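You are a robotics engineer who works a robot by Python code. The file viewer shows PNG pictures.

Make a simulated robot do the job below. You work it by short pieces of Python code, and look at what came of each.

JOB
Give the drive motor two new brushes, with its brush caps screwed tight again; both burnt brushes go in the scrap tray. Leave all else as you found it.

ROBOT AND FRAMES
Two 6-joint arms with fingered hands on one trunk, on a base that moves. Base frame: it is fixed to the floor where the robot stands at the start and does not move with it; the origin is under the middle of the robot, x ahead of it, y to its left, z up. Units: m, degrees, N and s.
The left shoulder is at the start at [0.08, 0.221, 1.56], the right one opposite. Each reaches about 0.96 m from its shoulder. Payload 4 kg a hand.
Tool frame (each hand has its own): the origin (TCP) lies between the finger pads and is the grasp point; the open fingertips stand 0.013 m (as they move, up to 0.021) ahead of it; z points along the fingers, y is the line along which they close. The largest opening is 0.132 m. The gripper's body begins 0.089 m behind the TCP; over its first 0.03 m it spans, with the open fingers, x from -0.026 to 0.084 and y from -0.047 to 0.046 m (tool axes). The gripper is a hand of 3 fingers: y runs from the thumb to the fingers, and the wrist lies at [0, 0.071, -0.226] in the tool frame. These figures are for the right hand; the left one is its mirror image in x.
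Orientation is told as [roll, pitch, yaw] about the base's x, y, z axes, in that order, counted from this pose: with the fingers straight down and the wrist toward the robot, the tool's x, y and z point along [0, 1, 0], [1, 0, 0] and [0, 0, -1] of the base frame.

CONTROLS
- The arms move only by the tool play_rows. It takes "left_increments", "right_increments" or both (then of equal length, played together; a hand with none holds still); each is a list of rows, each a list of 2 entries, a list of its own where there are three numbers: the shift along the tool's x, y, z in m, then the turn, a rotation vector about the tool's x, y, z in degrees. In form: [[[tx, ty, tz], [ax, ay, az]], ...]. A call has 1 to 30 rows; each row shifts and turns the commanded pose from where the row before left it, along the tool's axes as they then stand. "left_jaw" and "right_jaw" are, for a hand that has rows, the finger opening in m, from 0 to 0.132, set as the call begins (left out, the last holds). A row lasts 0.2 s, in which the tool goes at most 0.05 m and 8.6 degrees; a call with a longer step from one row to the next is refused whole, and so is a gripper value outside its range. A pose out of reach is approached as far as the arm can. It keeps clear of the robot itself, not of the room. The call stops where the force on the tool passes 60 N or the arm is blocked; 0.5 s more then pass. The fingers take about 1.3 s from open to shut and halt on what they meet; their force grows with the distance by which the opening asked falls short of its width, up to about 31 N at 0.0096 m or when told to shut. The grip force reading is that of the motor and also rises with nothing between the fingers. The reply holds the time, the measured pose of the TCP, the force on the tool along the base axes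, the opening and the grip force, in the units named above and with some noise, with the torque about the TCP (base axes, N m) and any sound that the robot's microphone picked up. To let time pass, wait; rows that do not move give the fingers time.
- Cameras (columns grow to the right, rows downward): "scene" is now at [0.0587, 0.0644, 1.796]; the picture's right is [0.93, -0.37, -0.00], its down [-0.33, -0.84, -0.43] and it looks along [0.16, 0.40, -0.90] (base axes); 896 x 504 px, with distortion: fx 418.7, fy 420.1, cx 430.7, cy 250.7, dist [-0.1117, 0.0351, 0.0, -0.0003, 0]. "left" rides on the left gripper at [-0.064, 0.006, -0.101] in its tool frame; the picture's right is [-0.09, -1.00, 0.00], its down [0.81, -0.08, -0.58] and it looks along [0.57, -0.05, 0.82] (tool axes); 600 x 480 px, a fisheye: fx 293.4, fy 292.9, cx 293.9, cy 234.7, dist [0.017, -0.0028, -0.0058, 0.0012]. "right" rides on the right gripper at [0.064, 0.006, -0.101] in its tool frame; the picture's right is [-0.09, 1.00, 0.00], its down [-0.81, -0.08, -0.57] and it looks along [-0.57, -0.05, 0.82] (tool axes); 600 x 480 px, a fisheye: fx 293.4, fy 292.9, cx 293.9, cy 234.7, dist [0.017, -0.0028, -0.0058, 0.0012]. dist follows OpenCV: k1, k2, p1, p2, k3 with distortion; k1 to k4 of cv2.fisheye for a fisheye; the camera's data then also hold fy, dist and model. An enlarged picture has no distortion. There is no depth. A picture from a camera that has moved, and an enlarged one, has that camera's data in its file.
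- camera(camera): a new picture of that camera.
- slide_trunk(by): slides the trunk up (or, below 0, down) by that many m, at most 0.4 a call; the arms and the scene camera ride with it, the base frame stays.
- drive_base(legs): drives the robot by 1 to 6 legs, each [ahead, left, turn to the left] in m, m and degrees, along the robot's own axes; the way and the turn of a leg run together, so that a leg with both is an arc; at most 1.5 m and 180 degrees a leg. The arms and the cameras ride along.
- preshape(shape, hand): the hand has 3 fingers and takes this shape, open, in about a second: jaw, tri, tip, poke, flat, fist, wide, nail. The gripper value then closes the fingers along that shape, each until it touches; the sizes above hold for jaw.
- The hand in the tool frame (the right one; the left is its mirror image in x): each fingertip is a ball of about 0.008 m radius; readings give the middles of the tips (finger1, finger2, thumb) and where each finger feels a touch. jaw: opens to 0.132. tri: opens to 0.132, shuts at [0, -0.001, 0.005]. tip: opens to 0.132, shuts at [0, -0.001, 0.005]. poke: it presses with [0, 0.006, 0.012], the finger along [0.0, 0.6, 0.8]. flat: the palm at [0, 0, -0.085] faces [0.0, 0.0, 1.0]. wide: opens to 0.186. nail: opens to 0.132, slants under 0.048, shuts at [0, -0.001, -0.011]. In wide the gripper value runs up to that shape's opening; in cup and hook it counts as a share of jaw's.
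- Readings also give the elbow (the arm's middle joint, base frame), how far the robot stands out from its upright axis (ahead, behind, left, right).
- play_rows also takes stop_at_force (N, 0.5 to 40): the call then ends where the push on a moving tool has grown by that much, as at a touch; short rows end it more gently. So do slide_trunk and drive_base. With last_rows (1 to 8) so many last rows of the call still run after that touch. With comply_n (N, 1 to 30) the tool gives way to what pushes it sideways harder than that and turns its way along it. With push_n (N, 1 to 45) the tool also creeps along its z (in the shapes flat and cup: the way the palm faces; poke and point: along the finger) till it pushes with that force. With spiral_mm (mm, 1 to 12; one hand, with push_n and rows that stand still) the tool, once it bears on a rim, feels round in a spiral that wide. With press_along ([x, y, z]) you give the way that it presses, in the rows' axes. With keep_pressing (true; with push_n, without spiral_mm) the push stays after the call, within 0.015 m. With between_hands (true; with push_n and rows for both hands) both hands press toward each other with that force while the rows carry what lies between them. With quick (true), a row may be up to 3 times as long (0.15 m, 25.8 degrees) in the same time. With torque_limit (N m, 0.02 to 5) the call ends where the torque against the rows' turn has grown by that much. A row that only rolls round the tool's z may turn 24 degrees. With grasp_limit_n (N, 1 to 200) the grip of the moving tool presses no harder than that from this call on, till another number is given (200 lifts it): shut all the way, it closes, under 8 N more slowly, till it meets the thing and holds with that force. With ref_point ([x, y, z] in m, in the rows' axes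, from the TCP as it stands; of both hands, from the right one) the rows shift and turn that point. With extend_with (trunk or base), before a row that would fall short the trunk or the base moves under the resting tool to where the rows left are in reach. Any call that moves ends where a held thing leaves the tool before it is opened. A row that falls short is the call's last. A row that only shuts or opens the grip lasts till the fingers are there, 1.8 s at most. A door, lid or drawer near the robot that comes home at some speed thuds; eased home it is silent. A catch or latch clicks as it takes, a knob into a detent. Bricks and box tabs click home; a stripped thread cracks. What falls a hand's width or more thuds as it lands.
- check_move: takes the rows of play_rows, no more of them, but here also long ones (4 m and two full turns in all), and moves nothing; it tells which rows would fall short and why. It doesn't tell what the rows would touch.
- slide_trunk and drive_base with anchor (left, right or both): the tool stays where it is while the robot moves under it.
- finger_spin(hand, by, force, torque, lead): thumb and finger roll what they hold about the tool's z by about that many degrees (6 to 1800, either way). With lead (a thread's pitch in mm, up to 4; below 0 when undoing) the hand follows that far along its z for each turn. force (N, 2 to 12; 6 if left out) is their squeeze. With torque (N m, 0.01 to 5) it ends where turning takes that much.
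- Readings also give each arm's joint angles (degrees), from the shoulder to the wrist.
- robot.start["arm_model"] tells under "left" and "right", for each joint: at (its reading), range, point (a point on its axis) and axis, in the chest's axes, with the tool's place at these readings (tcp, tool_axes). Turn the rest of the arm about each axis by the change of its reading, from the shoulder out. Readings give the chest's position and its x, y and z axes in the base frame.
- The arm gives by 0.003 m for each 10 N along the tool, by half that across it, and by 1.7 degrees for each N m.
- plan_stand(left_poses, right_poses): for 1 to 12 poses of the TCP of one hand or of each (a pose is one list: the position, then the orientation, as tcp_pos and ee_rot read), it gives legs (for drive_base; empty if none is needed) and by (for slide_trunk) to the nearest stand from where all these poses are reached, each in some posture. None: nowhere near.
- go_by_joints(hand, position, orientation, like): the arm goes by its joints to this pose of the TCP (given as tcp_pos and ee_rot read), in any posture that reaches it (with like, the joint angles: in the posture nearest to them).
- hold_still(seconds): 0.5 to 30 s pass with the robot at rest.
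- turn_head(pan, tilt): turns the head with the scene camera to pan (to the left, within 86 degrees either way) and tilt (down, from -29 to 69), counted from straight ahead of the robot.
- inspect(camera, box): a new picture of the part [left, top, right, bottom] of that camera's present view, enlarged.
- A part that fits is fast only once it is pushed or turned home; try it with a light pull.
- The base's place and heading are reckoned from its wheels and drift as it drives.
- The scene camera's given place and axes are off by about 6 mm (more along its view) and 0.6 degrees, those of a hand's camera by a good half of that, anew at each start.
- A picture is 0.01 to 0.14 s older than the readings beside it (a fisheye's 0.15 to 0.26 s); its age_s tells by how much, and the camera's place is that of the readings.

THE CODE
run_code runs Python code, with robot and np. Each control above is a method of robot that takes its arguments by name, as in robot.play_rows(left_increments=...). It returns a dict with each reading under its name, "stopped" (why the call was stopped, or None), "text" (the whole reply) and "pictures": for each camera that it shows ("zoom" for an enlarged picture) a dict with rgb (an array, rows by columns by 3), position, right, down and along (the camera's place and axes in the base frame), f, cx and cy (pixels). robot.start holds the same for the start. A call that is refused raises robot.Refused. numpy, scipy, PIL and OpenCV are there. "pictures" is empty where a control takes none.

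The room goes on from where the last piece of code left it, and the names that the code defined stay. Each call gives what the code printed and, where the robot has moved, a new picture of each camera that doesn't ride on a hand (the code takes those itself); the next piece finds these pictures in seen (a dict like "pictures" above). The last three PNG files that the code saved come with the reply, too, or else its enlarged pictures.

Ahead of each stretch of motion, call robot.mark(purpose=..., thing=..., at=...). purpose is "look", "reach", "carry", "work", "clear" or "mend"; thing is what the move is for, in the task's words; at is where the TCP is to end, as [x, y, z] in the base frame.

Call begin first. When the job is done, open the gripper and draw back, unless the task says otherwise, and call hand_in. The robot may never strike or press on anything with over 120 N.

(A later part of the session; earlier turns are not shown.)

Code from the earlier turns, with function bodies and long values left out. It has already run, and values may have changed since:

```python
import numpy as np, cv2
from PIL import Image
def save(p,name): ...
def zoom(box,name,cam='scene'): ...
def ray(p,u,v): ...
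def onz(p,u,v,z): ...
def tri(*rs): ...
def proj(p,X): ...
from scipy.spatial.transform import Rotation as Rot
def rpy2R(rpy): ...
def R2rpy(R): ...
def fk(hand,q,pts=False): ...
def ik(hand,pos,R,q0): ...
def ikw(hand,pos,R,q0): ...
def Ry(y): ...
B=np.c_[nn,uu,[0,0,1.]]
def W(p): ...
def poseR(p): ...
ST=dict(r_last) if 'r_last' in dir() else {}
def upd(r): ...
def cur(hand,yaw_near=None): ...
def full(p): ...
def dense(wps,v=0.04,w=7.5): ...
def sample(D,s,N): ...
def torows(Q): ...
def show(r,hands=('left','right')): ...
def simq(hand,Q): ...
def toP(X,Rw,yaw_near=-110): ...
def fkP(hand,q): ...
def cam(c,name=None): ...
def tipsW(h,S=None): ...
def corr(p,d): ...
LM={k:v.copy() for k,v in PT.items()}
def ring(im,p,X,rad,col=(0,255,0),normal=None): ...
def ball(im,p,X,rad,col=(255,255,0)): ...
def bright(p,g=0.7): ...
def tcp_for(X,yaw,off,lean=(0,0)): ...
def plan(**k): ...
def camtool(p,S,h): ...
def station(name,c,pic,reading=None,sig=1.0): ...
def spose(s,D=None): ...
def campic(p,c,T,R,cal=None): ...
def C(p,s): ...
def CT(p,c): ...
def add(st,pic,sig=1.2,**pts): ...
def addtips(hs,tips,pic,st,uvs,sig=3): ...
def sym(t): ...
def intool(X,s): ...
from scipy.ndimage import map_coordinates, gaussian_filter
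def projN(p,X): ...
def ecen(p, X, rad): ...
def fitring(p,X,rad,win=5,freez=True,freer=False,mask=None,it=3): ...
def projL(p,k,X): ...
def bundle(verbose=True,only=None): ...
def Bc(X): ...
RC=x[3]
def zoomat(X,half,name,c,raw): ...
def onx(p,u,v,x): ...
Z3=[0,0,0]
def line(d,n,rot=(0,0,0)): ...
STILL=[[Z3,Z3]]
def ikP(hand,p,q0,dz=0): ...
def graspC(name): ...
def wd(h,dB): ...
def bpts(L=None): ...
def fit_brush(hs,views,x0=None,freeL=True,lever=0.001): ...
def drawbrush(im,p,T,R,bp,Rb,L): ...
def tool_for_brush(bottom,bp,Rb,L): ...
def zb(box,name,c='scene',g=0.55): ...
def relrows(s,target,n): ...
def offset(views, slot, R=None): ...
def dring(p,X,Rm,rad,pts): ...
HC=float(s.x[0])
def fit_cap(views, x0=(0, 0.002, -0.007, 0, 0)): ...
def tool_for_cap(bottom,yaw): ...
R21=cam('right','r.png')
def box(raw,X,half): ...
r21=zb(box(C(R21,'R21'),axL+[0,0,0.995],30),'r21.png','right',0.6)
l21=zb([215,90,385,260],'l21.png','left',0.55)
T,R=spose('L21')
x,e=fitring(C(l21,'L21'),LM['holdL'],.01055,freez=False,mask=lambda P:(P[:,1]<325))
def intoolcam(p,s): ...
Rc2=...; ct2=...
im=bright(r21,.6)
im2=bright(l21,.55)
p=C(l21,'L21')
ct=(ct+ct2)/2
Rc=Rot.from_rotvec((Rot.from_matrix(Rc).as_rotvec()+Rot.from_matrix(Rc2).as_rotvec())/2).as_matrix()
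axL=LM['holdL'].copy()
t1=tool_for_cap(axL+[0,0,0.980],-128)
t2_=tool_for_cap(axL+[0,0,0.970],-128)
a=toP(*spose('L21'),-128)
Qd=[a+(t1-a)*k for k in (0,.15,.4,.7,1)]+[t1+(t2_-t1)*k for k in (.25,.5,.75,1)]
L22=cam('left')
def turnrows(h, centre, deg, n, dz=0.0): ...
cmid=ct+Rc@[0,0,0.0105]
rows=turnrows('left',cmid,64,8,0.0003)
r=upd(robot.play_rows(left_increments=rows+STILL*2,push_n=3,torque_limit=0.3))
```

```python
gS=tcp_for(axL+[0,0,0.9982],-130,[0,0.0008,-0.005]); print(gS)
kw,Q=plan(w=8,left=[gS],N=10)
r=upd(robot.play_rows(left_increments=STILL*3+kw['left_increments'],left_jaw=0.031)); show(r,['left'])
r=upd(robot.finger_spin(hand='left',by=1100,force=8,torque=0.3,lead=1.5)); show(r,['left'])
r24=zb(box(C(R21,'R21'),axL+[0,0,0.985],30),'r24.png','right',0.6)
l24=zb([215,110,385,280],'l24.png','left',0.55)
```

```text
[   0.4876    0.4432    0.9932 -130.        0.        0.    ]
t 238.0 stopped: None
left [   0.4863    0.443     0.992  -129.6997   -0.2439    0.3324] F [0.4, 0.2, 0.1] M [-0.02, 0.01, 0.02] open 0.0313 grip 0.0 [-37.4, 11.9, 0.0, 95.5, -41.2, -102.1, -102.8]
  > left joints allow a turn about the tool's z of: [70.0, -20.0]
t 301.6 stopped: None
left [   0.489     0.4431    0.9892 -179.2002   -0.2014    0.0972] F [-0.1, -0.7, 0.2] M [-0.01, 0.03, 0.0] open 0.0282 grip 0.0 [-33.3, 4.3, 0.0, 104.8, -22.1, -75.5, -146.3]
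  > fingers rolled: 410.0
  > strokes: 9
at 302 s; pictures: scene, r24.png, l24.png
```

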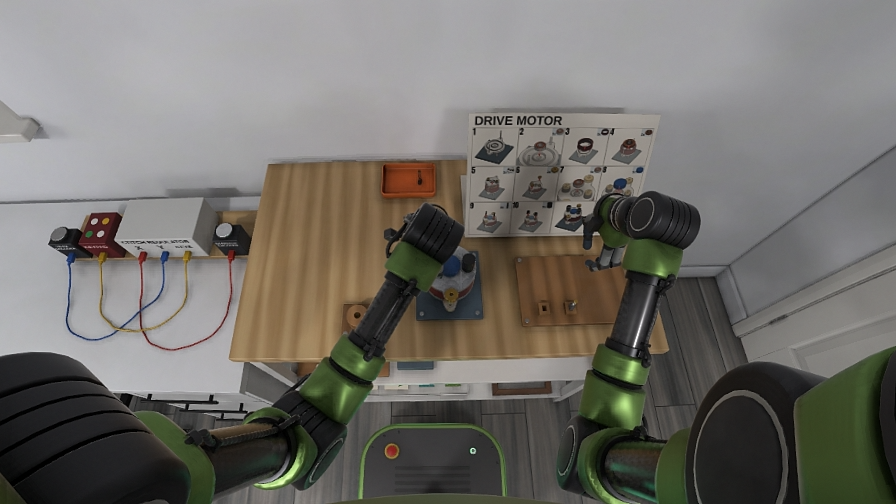

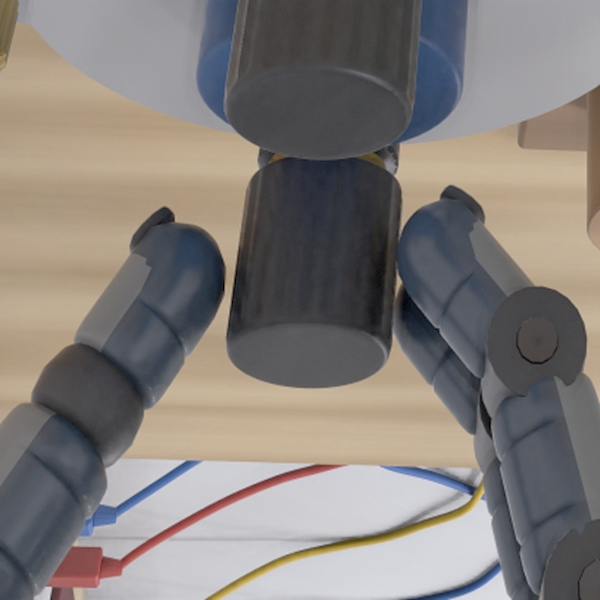

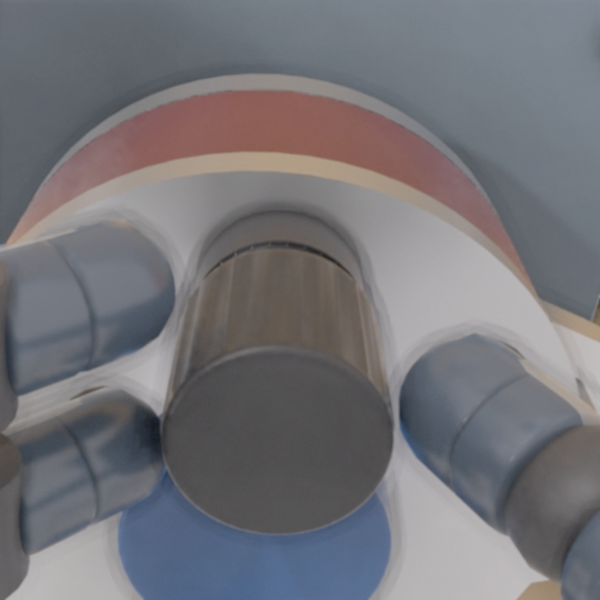

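```python
r=upd(robot.finger_spin(hand='left',by=700,force=8,torque=0.3,lead=1.5)); show(r,['left'])
r25=zb(box(C(R21,'R21'),axL+[0,0,0.985],30),'r25.png','right',0.6)
l25=zb([215,110,385,280],'l25.png','left',0.55)
```

```text
t 363.5 stopped: None
left [   0.4875    0.4433    0.9868 -179.1063   -0.814     0.8874] F [0.4, 0.5, 0.5] M [-0.01, 0.0, -0.01] open 0.0264 grip 0.1 [-33.6, 4.9, 0.0, 103.8, -22.5, -76.3, -146.4]
  > fingers rolled: 360.0
  > strokes: 8
at 364 s; pictures: scene, r25.png, l25.png
```

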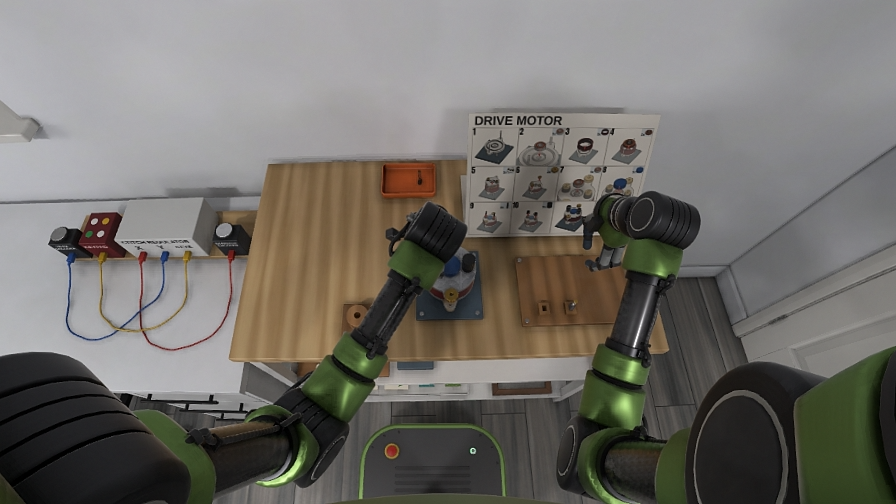

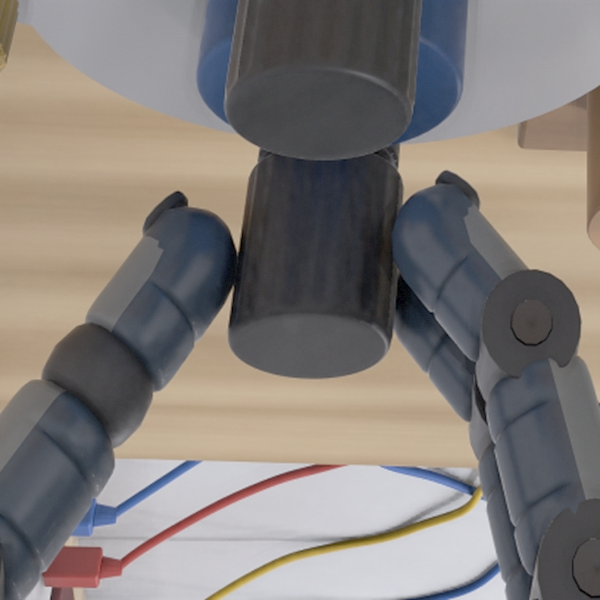

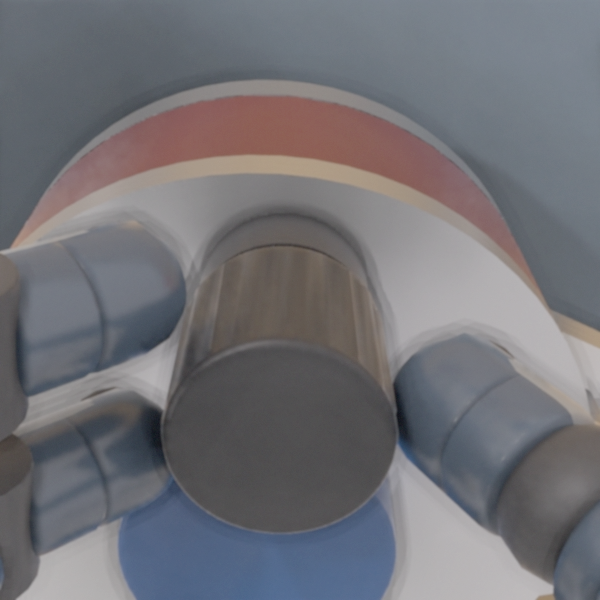

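```python
def stroke(ax,ztop,y0,deg,n,grip,tl,opened=True,dz=0.0,h='left'):
    g=tcp_for(ax+[0,0,ztop],y0,[0,0.001,-0.0045])
    kw,Q=plan(w=8,**{h:[g]})
    r=upd(robot.play_rows(left_increments=([] if opened else STILL*2)+kw['left_increments'],left_jaw=0.031))
    assert r['stopped'] is None,r['stopped']
    r=upd(robot.play_rows(left_increments=STILL,left_jaw=0.0,grasp_limit_n=grip)); print('gripped',cur(h),r['left_force'],r['left_moment'],r['left_grasp_force'],r['left_opening'])
    rows=turnrows(h,np.array([0,0.001,0.0]),deg,n,dz)
    r=upd(robot.play_rows(left_increments=rows,torque_limit=tl)); show(r,[h]); return r
r=stroke(axL,0.9949,-122,72,12,20,0.3,dz=0.0003)
r26=zb(box(C(R21,'R21'),axL+[0,0,0.985],30),'r26.png','right',0.6)
l26=zb([215,110,385,280],'l26.png','left',0.55)
```

```text
gripped [   0.4895    0.4429    0.9894 -122.       -0.        0.    ] [1.4, 1.2, -0.9] [-0.05, 0.01, 0.01] 19.8 0.0196
t 370.7 stopped: None
left [   0.4878    0.4398    0.9901 -193.8999   -0.1211   -0.073 ] F [0.0, 0.8, -1.4] M [0.01, 0.04, 0.07] open 0.0199 grip 20.8 [-31.3, 3.2, 0.0, 106.1, -12.0, -70.9, -162.1]
  > left_touch: [[-0.0101, 0.0118, 0.0055], [0.0083, 0.0105, 0.0039], [-0.0012, -0.0115, 0.003]]
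  > left joints allow a turn about the tool's z of: [0.0, -80.0]
at 371 s; pictures: scene, r26.png, l26.png
```

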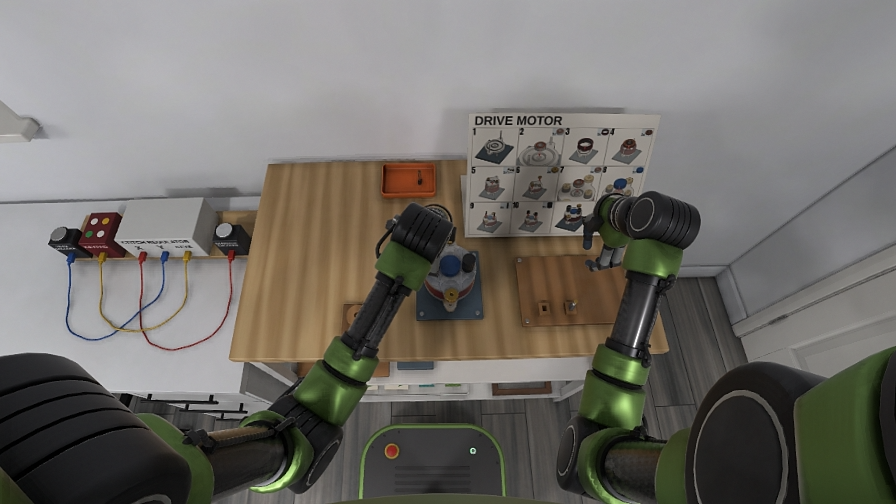

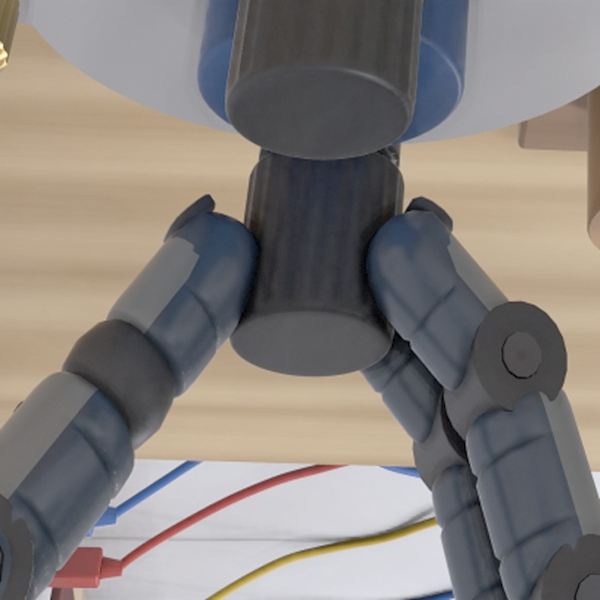

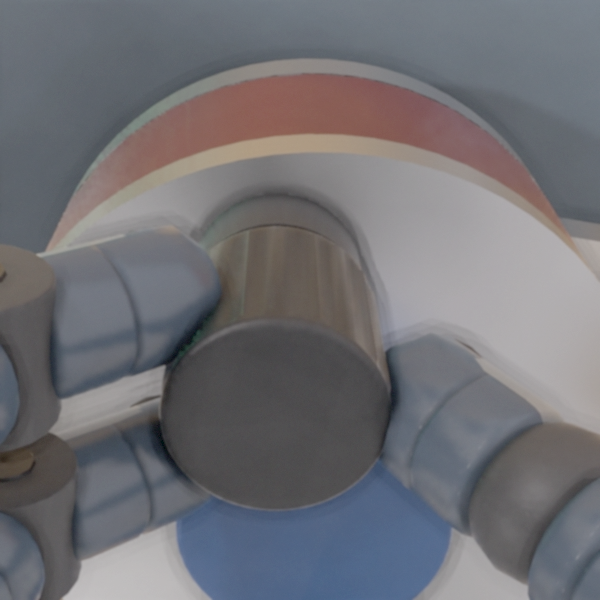

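```python
r=stroke(axL,0.9946,-124,68,17,25,0.3,opened=False,dz=0.0002)
r27=zb(box(C(R21,'R21'),axL+[0,0,0.985],30),'r27.png','right',0.6)
l27=zb([215,110,385,280],'l27.png','left',0.55)
```

```text
gripped [   0.4875    0.4447    0.9903 -124.2007    0.4432   -0.0594] [1.1, 2.5, 0.0] [-0.06, -0.02, -0.01] 24.7 0.0202
t 380.2 stopped: stopped in row 8 (left hand): the torque grew by the amount asked; the commanded pose is now the measured one
left [   0.4894    0.4452    0.9894 -152.6999    0.043     0.1347] F [-0.3, 2.7, 0.2] M [-0.03, 0.02, 0.26] open 0.0194 grip 25.6 [-36.2, 7.9, 0.0, 100.4, -35.4, -88.2, -121.3]
  > left_touch: [[-0.0084, 0.0125, 0.0032], [0.0083, 0.0122, 0.0051], [0.0005, -0.0111, 0.0023]]
  > left joints allow a turn about the tool's z of: [40.0, -40.0]
  > stopped in row 8 (left hand): the torque grew by the amount asked; the commanded pose is now the measured one
at 380 s; pictures: scene, r27.png, l27.png
```

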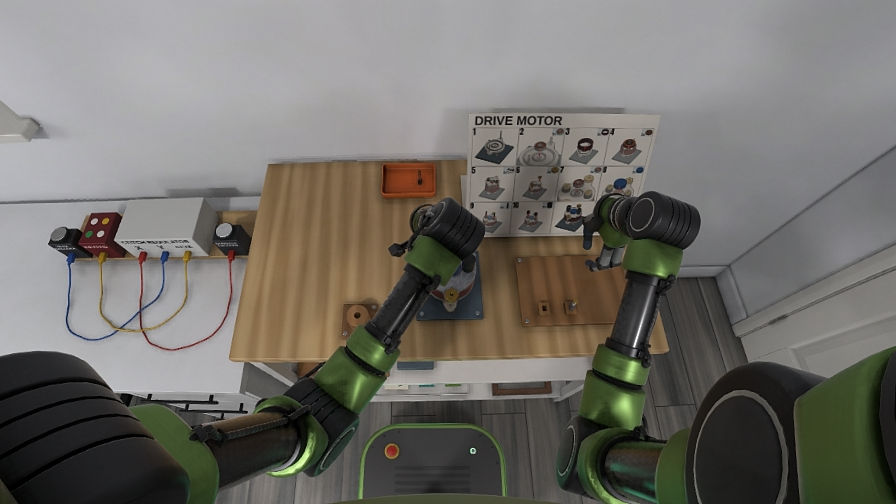

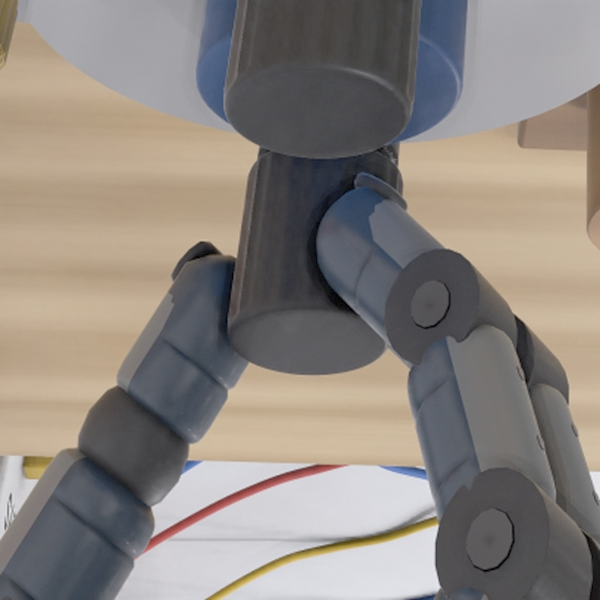

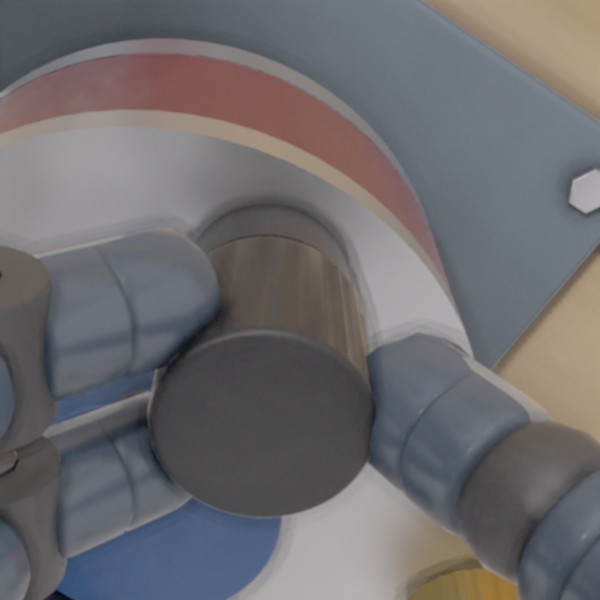

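```python
r=upd(robot.play_rows(left_increments=turnrows('left',np.array([0,0.001,0.0]),5,3)+STILL,torque_limit=0.18)); show(r,['left']); print(r['left_fingertips'])
l28=zb([215,110,385,280],'l28.png','left',0.55)
```

```text
t 381.5 stopped: None
left [   0.4889    0.4433    0.9891 -157.8007    0.4459   -0.034 ] F [1.6, 2.4, -0.1] M [-0.06, -0.01, 0.29] open 0.0197 grip 25.1 [-35.9, 7.0, 0.0, 101.5, -33.6, -85.4, -125.5]
  > left_touch: [[-0.0077, 0.0137, 0.0037], [0.0078, 0.0126, 0.0045], [0.0005, -0.0115, 0.0039]]
  > left joints allow a turn about the tool's z of: [40.0, -50.0]
[[-0.0123, 0.0169, 0.0042], [0.0126, 0.0164, 0.005], [-0.0007, -0.0172, 0.0027]]
at 382 s; pictures: scene, l28.png
```

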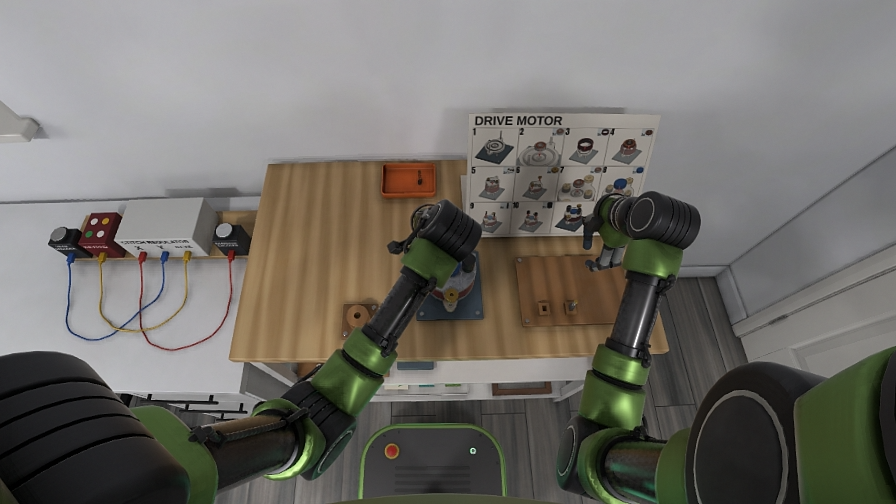

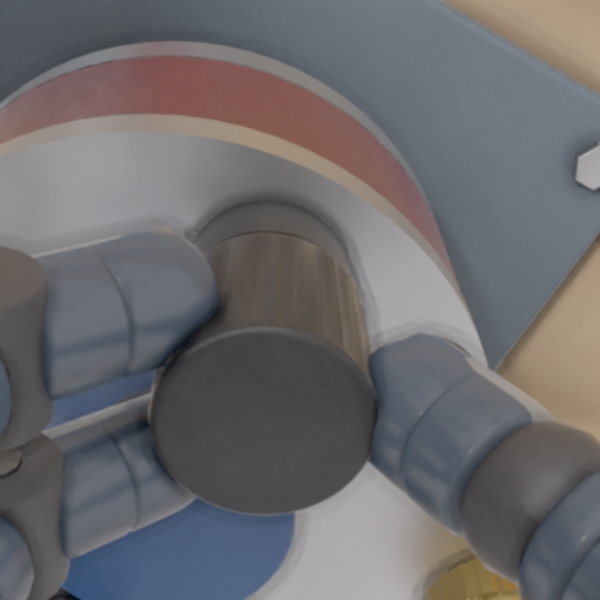

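```python
a=bright(l27,0.5)[220:360,170:390]; b=bright(l28,0.5)[217:357,172:392]
def enh(a):
    g=a.astype(float).mean(2); g=g-gaussian_filter(g,6); return np.clip(128+g*14,0,255).astype(np.uint8)
Image.fromarray(cv2.resize(np.vstack([enh(a),enh(b)]),None,fx=3.5,fy=3.5,interpolation=cv2.INTER_CUBIC)).save('o.png')
```

```text
at 382 s; pictures: o.png
```

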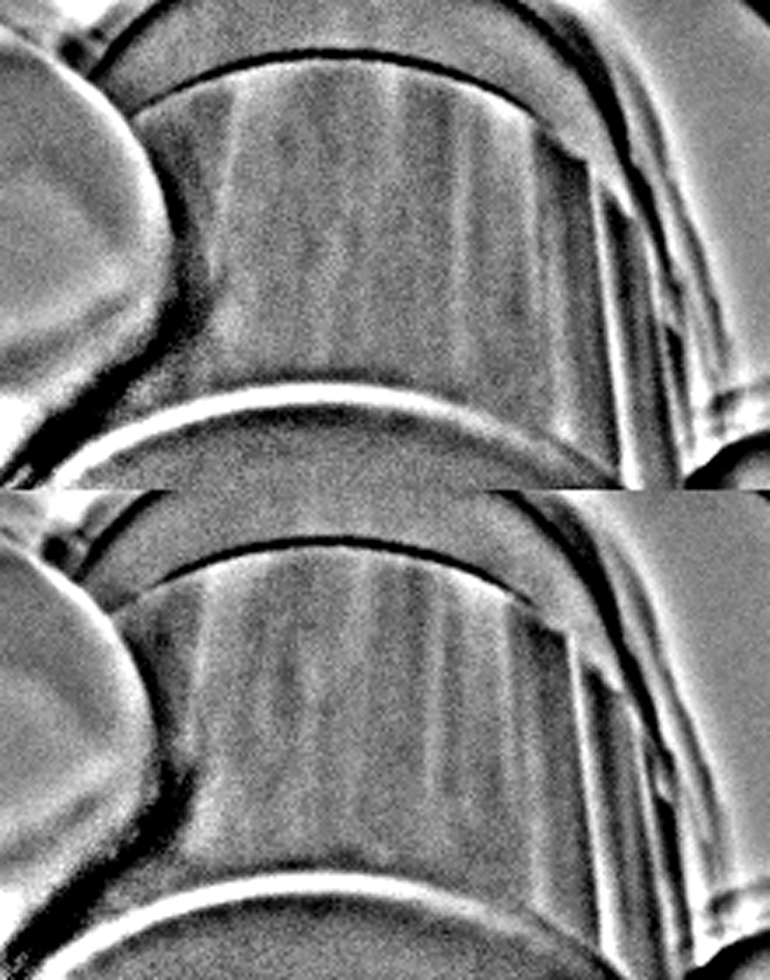

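```python
axR=LM['capR'].copy(); axR[2]=0; print(Bc(LM['capR']))
gR=tcp_for(axR+[0,0,0.9946],-194,[0,0.001,-0.0045]); print(gR)
robot.mark(purpose='reach',thing='right brush cap',at=W(gR).tolist())
c=cur('left',-160)
kw,Q=plan(v=0.022,w=7,left=[c+[0,-0.001,0.026,-2,0,0],[0.4885,0.405,1.028,-176,0,0],gR+[0,0.001,0.026,2,0,0],gR])
print(np.round(Q['left'],3))
rows=STILL*2+kw['left_increments']+STILL*2
t=robot.check_move(left_increments=rows)['text']; print(t)
if t.startswith('every'):
    r=upd(robot.play_rows(left_increments=rows,left_jaw=0.04)); show(r,['left'])
    L29=cam('left'); station('L29','left',L29,ST['left_tcp_pos']); l29=zb([190,110,410,330],'l29.png','left',0.6)
    x,e=fitring(CT(l29,'left'),np.array([0,0.001,-0.0045]),RC,win=10,it=4); print('cap in tool',x,e)
    R29=cam('right'); r29=zb(box(C(R21,'R21'),axL+[0,0,0.985],30),'r29.png','right',0.6)
```

```text
[0.4878 0.3664 0.9946]
[   0.4888    0.3661    0.9901 -194.        0.        0.    ]
[[   0.489    0.443    0.989 -157.801    0.446   -0.034]
 [   0.489    0.443    0.993 -157.844    0.446   -0.034]
 [   0.489    0.443    1.005 -158.462    0.446   -0.034]
 [   0.489    0.436    1.021 -163.055    0.353   -0.027]
 [   0.489    0.421    1.026 -169.472    0.127   -0.01 ]
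 [   0.489    0.405    1.028 -175.892    0.      -0.   ]
 [   0.489    0.389    1.026 -182.313    0.       0.   ]
 [   0.489    0.373    1.022 -188.734    0.       0.   ]
 [   0.489    0.366    1.006 -193.348    0.       0.   ]
 [   0.489    0.366    0.994 -193.957    0.       0.   ]
 [   0.489    0.366    0.99  -194.       0.       0.   ]]
every row is in reach
left fingertips at the last pose, as now bent (base frame): [[0.346, 0.502, 0.987], [0.348, 0.478, 0.986], [0.381, 0.491, 0.988]]
t 385.8 stopped: None
left [   0.4878    0.3672    0.9921 -194.2003   -0.3632    0.1951] F [-0.9, -0.2, -0.3] M [0.0, -0.01, -0.01] open 0.041 grip 0.0 [-39.5, 10.0, 0.0, 98.1, -17.0, -72.1, -154.4]
  > left joints allow a turn about the tool's z of: [10.0, -80.0]
L29 picture-reading [-0.1253 -1.1656 -0.5979]
cap in tool [-0.0004  0.0003 -0.0037  0.0133] 0.3018838712206886
at 386 s; pictures: scene, l29.png, r29.png
```

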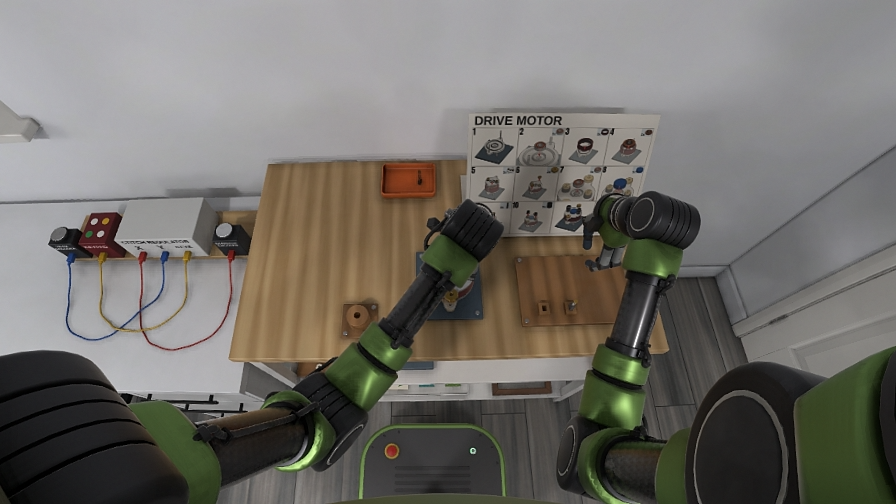

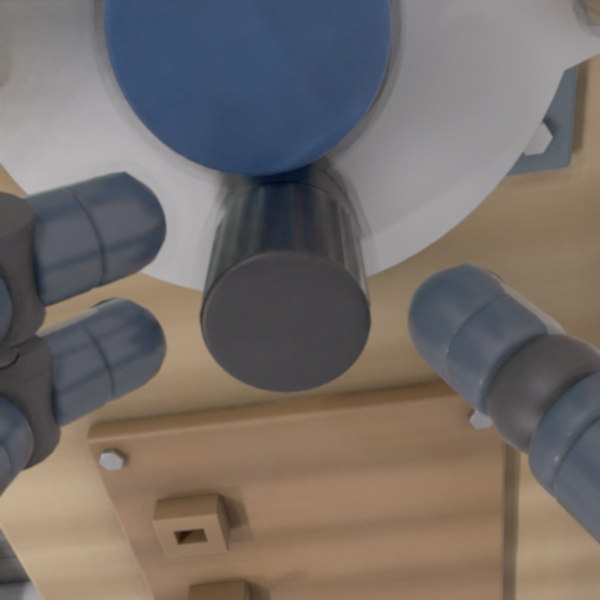

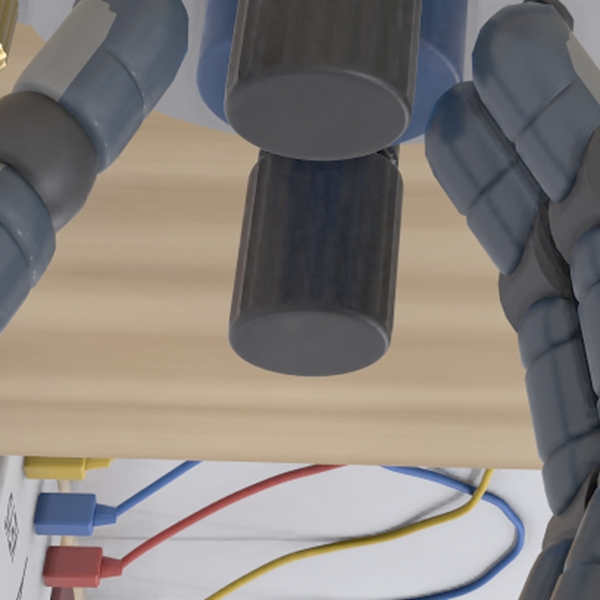

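```python
robot.mark(purpose='work',thing='right brush cap',at=ST['left_tcp_pos'])
r=upd(robot.play_rows(left_increments=STILL,left_jaw=0.0,grasp_limit_n=25)); print(cur('left'),r['left_force'],r['left_moment'],r['left_grasp_force'])
cen=np.array([0,0.001,0.0]); pics=[]
for d,n in ((-3,1),(-4,1),(-7,2),(-14,2)):
    r=upd(robot.play_rows(left_increments=turnrows('left',cen,d,n))); print(d,np.round(cur('left'),4),r['left_force'],r['left_moment'],r['stopped'])
    pics.append(zoom([215,110,385,280],'tmp.png','left'))
    if r['stopped']: break
Image.fromarray(cv2.resize(np.vstack([enh(bright(p,0.5)[220:340,170:400]) for p in pics]),None,fx=2.2,fy=2.2,interpolation=cv2.INTER_CUBIC)).save('o.png')
```

```text
[   0.4875    0.3677    0.9917 -194.2009   -0.4357    0.3165] [-0.7, -0.7, -0.5] [-0.03, 0.03, -0.03] 11.4
-3 [   0.489     0.3681    0.9902 -191.6001   -0.0778    0.1181] [-1.8, 0.1, 0.2] [-0.03, 0.06, -0.02] None
-4 [   0.4893    0.3683    0.9901 -187.6003   -0.3833    0.152 ] [-2.1, -1.3, -0.5] [-0.01, 0.06, -0.13] None
-7 [   0.4893    0.3683    0.9899 -180.8007   -0.3972    0.2056] [-3.9, 1.3, -0.1] [-0.03, 0.09, -0.15] None
-14 [   0.4888    0.3685    0.9901 -166.5998   -0.0509   -0.2177] [-2.6, 0.2, -0.2] [-0.04, 0.09, -0.06] None
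at 391 s; pictures: scene, tmp.png, o.png
```

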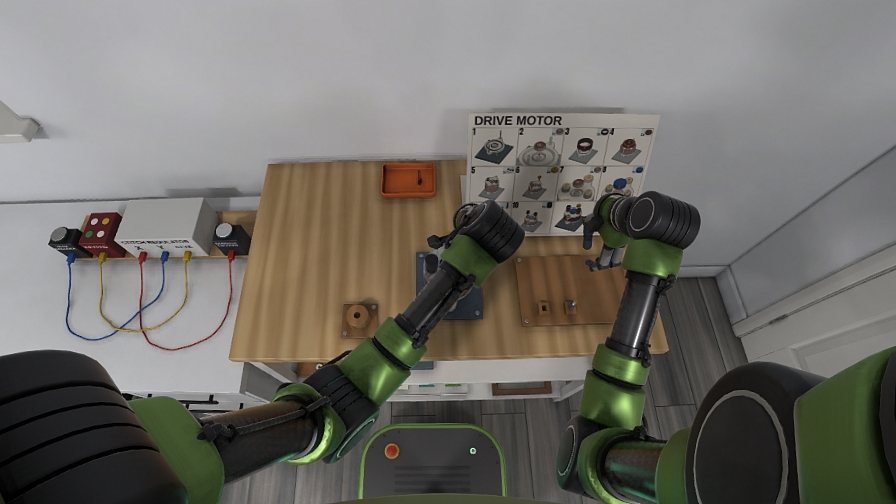

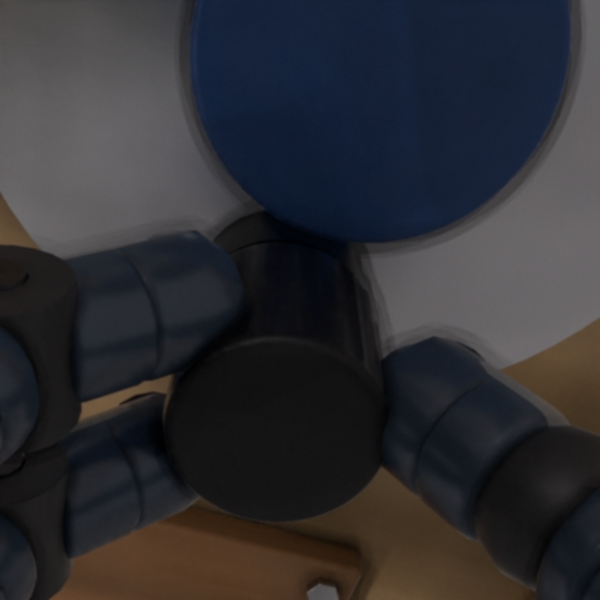

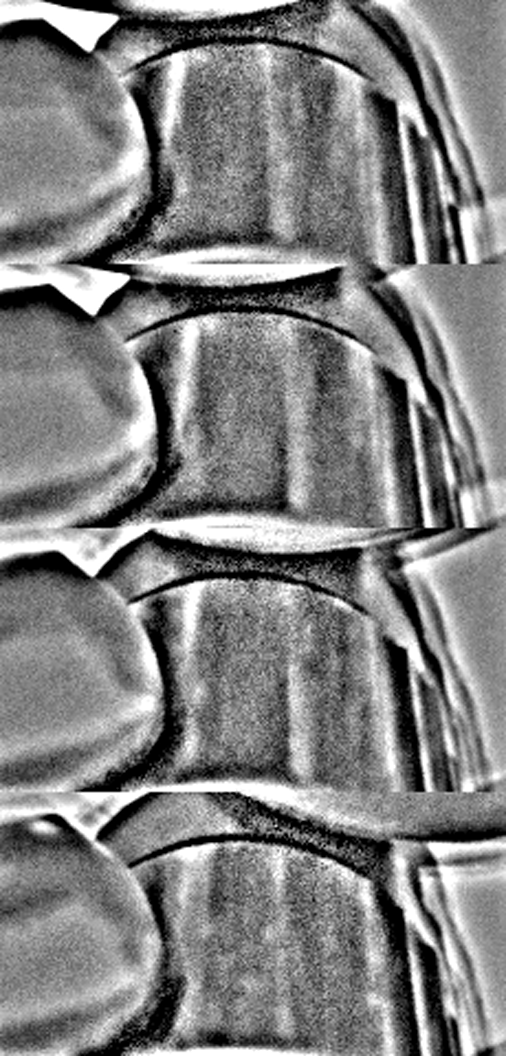

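```python
def ramp(total,n):
    w=np.ones(n); w[0]=w[-1]=0.55; return total*w/w.sum()
def swing(deg,dz=0.0,shift=(0,0,0),n=10,c=np.array([0,0.001,0.0])):
    rows=[]; Racc=np.eye(3)
    for a in ramp(1.0,n):
        Ri=Rot.from_euler('z',deg*a,degrees=True).as_matrix()
        rows.append([(c-Ri@c+np.array([0,0,dz*a])+Racc.T@np.array(shift,float)*a).tolist(),[0,0,deg*a]]); Racc=Racc@Ri
    return rows
def spin(k,deg,ax,grip=10,tl=None):
    global turned
    for i in range(k):
        # swing back open, drifting toward the cap's axis; shut; turn
        T=np.array(ST['left_tcp_pos']); R=rpy2R(ST['left_ee_rot']); err=ax-(T+R@[0,0.001,0]); err[2]=0
        r=upd(robot.play_rows(left_increments=STILL*2+swing(-deg,shift=R.T@err*0.4),left_jaw=0.031))
        if r['stopped']: show(r,['left']); return False
        r=upd(robot.play_rows(left_increments=STILL,left_jaw=0.0,grasp_limit_n=grip))
        kw={} if tl is None else dict(torque_limit=tl)
        r=upd(robot.play_rows(left_increments=swing(deg,dz=0.0015*deg/360),**kw)); turned+=deg
        print(turned,r['clock'],np.round(cur('left'),4),r['left_force'],r['left_moment'],r['left_grasp_force'],r['left_opening'],r['stopped'])
        if r['stopped'] or np.linalg.norm(r['left_force'])>10: return False
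    return True
r=upd(robot.play_rows(left_increments=swing(-44,dz=-0.0003,n=6))); turned=-72; print(cur('left'),r['left_force'],r['left_moment'])
ok=spin(4,-76,axR)
r30=zb(box(C(R21,'R21'),axR+[0,0,0.985],30),'r30.png','right',0.6); l30=zb([215,110,385,280],'l30.png','left',0.55)
```

```text
[   0.4868    0.3683    0.9913 -122.5009   -0.4373   -0.3142] [-4.1, -1.8, 0.2] [-0.07, 0.02, -0.01]
-148 400.3 [   0.4878    0.3682    0.9906 -122.4005   -0.3296   -0.1461] [-3.5, -1.4, 0.3] [-0.02, 0.01, -0.05] 9.7 0.0202 None
-224 407.7 [   0.4881    0.3684    0.9898 -122.6005   -0.3301   -0.145 ] [-3.6, 2.3, 0.8] [-0.01, -0.02, -0.01] 9.8 0.0172 None
-300 415.2 [   0.488     0.3675    0.9902 -122.3999   -0.0309    0.138 ] [-4.4, 3.5, 0.6] [0.02, 0.02, -0.05] 10.5 0.0182 None
-376 423.4 [   0.4886    0.3672    0.9913 -122.4003   -0.2988   -0.2841] [-2.6, 2.0, 0.3] [0.02, -0.02, -0.05] 9.8 0.0195 None
at 423 s; pictures: scene, r30.png, l30.png
```

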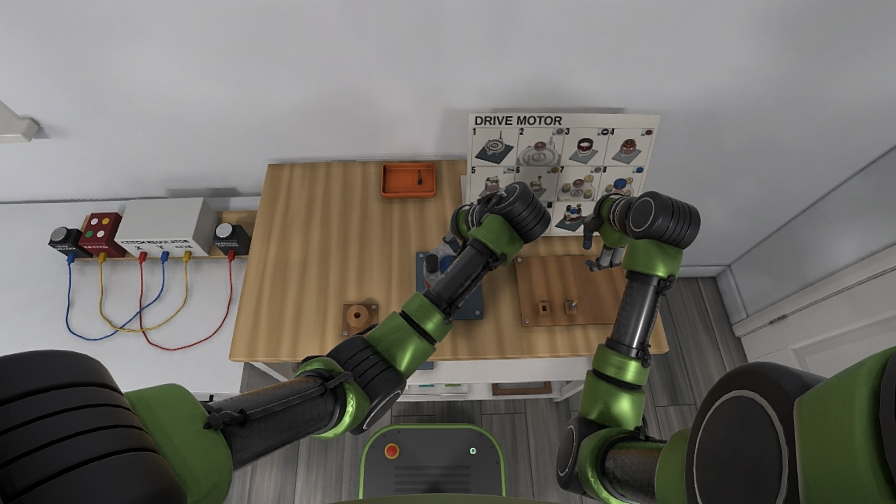

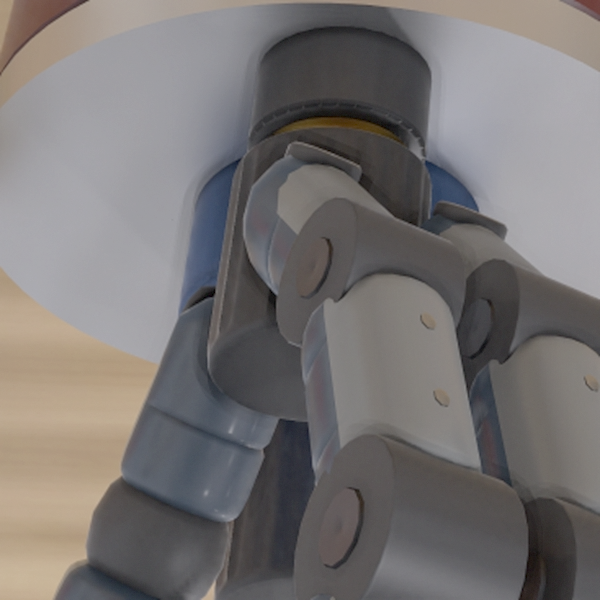

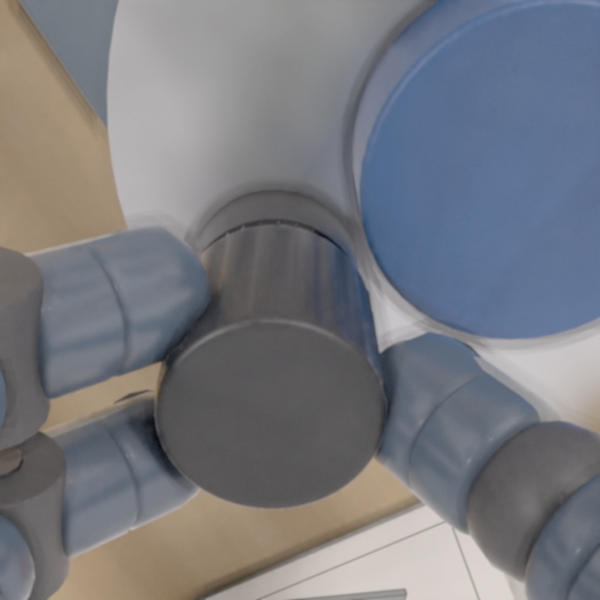

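```python
axR2=axR+W([-0.0008,0,0])
ok=spin(6,-76,axR2)
r31=zb(box(C(R21,'R21'),axR+[0,0,0.985],30),'r31.png','right',0.6); l31=zb([215,110,385,280],'l31.png','left',0.55)
x,e=fitring(CT(l31,'left'),np.array([0,0.001,-0.005]),RC,win=10,it=4); print('cap in tool',x,e)
```

```text
-452 431.1 [   0.4884    0.3676    0.9904 -122.1008   -0.4136   -0.0947] [-1.7, 2.2, -0.8] [0.03, 0.02, -0.02] 10.1 0.0203 None
-528 438.7 [   0.4891    0.3682    0.991  -122.6      -0.1078   -0.1685] [-1.8, 3.6, -0.6] [0.0, 0.01, -0.02] 10.1 0.0193 None
-604 446.1 [   0.4904    0.3664    0.9916 -122.2999    0.0311   -0.138 ] [-0.5, 4.1, 0.4] [0.03, -0.01, -0.03] 10.3 0.0187 None
-680 454.2 [   0.4896    0.3656    0.9901 -122.4       0.1689   -0.1072] [3.5, 4.2, -0.3] [-0.03, 0.01, -0.07] 9.7 0.0175 None
-756 462.6 [   0.4887    0.3651    0.9909 -122.1997    0.2006   -0.2445] [4.3, 0.5, 0.7] [0.0, -0.04, -0.03] 9.8 0.0186 None
-832 471.1 [   0.4884    0.366     0.9911 -122.2002    0.1912    0.116 ] [4.7, -1.0, -0.2] [-0.03, -0.02, -0.04] 10.0 0.0199 None
cap in tool [-0.0016 -0.0007 -0.0068  0.0133] 0.24769646705158715
at 471 s; pictures: scene, r31.png, l31.png
```

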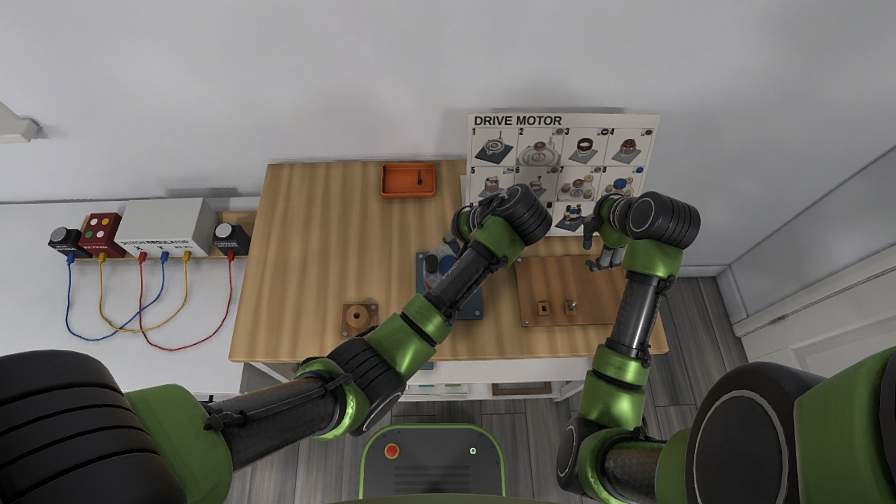

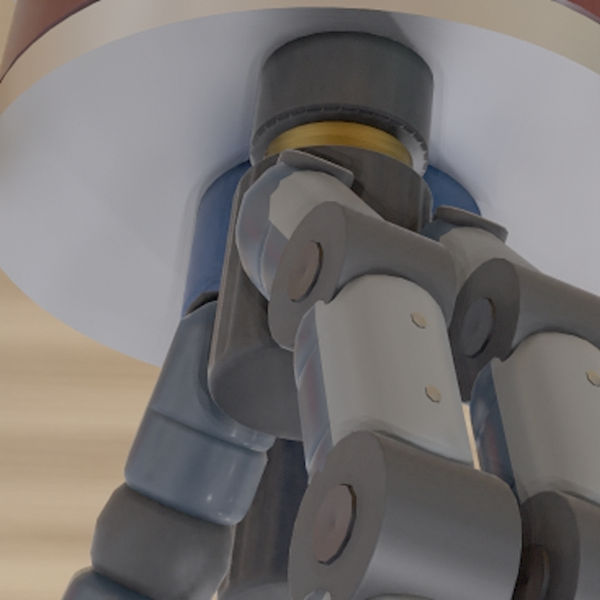

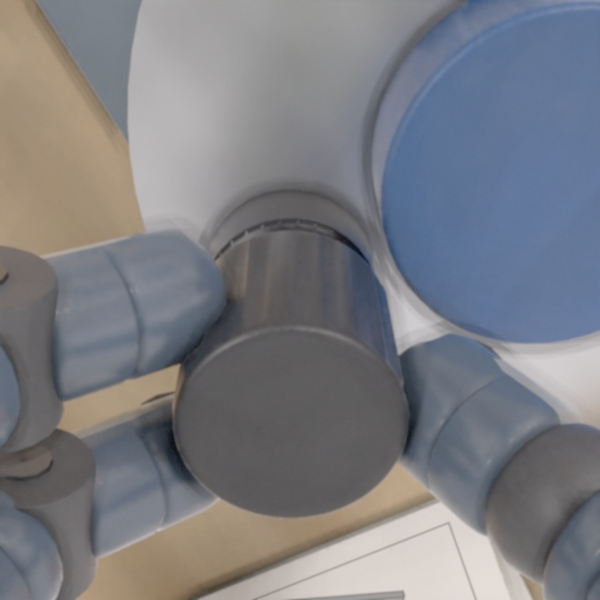

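```python
def spin1(deg,shift=(0,0,0),grip=10,tl=None,n=10,back=None):
    global turned
    r=upd(robot.play_rows(left_increments=STILL*2+swing(-deg if back is None else back,shift=shift),left_jaw=0.031))
    assert not r['stopped'],r['stopped']
    r=upd(robot.play_rows(left_increments=STILL,left_jaw=0.0,grasp_limit_n=grip))
    kw={} if tl is None else dict(torque_limit=tl)
    r=upd(robot.play_rows(left_increments=swing(deg,dz=0.0015*deg/360,n=n),**kw)); turned+=deg
    print(turned,r['clock'],np.round(cur('left'),4),r['left_force'],r['left_moment'],r['left_grasp_force'],r['left_opening'],r['stopped']); return r
r=spin1(-76,shift=(-0.001,-0.0014,-0.001))
if np.linalg.norm(r['left_force'])<8:
    r=spin1(-76)
    robot.mark(purpose='carry',thing='right brush cap',at=W([0.48,0.60,1.03]).tolist())
    r=upd(robot.play_rows(left_increments=[[[0,0,-0.002],Z3]]*4+STILL*2,stop_at_force=4)); show(r,['left'])
r32=zb(box(C(R21,'R21'),axR+[0,0,0.985],30),'r32.png','right',0.6); l32=zb([215,110,385,280],'l32.png','left',0.55)
```

```text
-908 479.8 [   0.4864    0.3658    0.9917 -122.5002   -0.1918   -0.1149] [4.6, -1.2, -0.3] [-0.01, 0.0, -0.01] 10.1 0.0186 None
-984 488.5 [   0.4854    0.366     0.9922 -122.4005   -0.3296   -0.1461] [3.2, -2.5, 0.8] [-0.03, 0.0, -0.01] 10.2 0.0181 None
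t 489.9 stopped: None
left [   0.4859    0.3671    0.9999 -122.4005   -0.3296   -0.1461] F [0.1, -0.3, -0.1] M [-0.03, 0.0, 0.02] open 0.0181 grip 10.4 [-43.8, 21.1, 0.0, 83.9, -41.4, -109.1, -90.9]
  > left_touch: [[-0.008, 0.0102, 0.0048], [0.0081, 0.0108, 0.005], [0.0002, -0.0145, 0.0039]]
  > left joints allow a turn about the tool's z of: [80.0, -10.0]
at 490 s; pictures: scene, r32.png, l32.png
```

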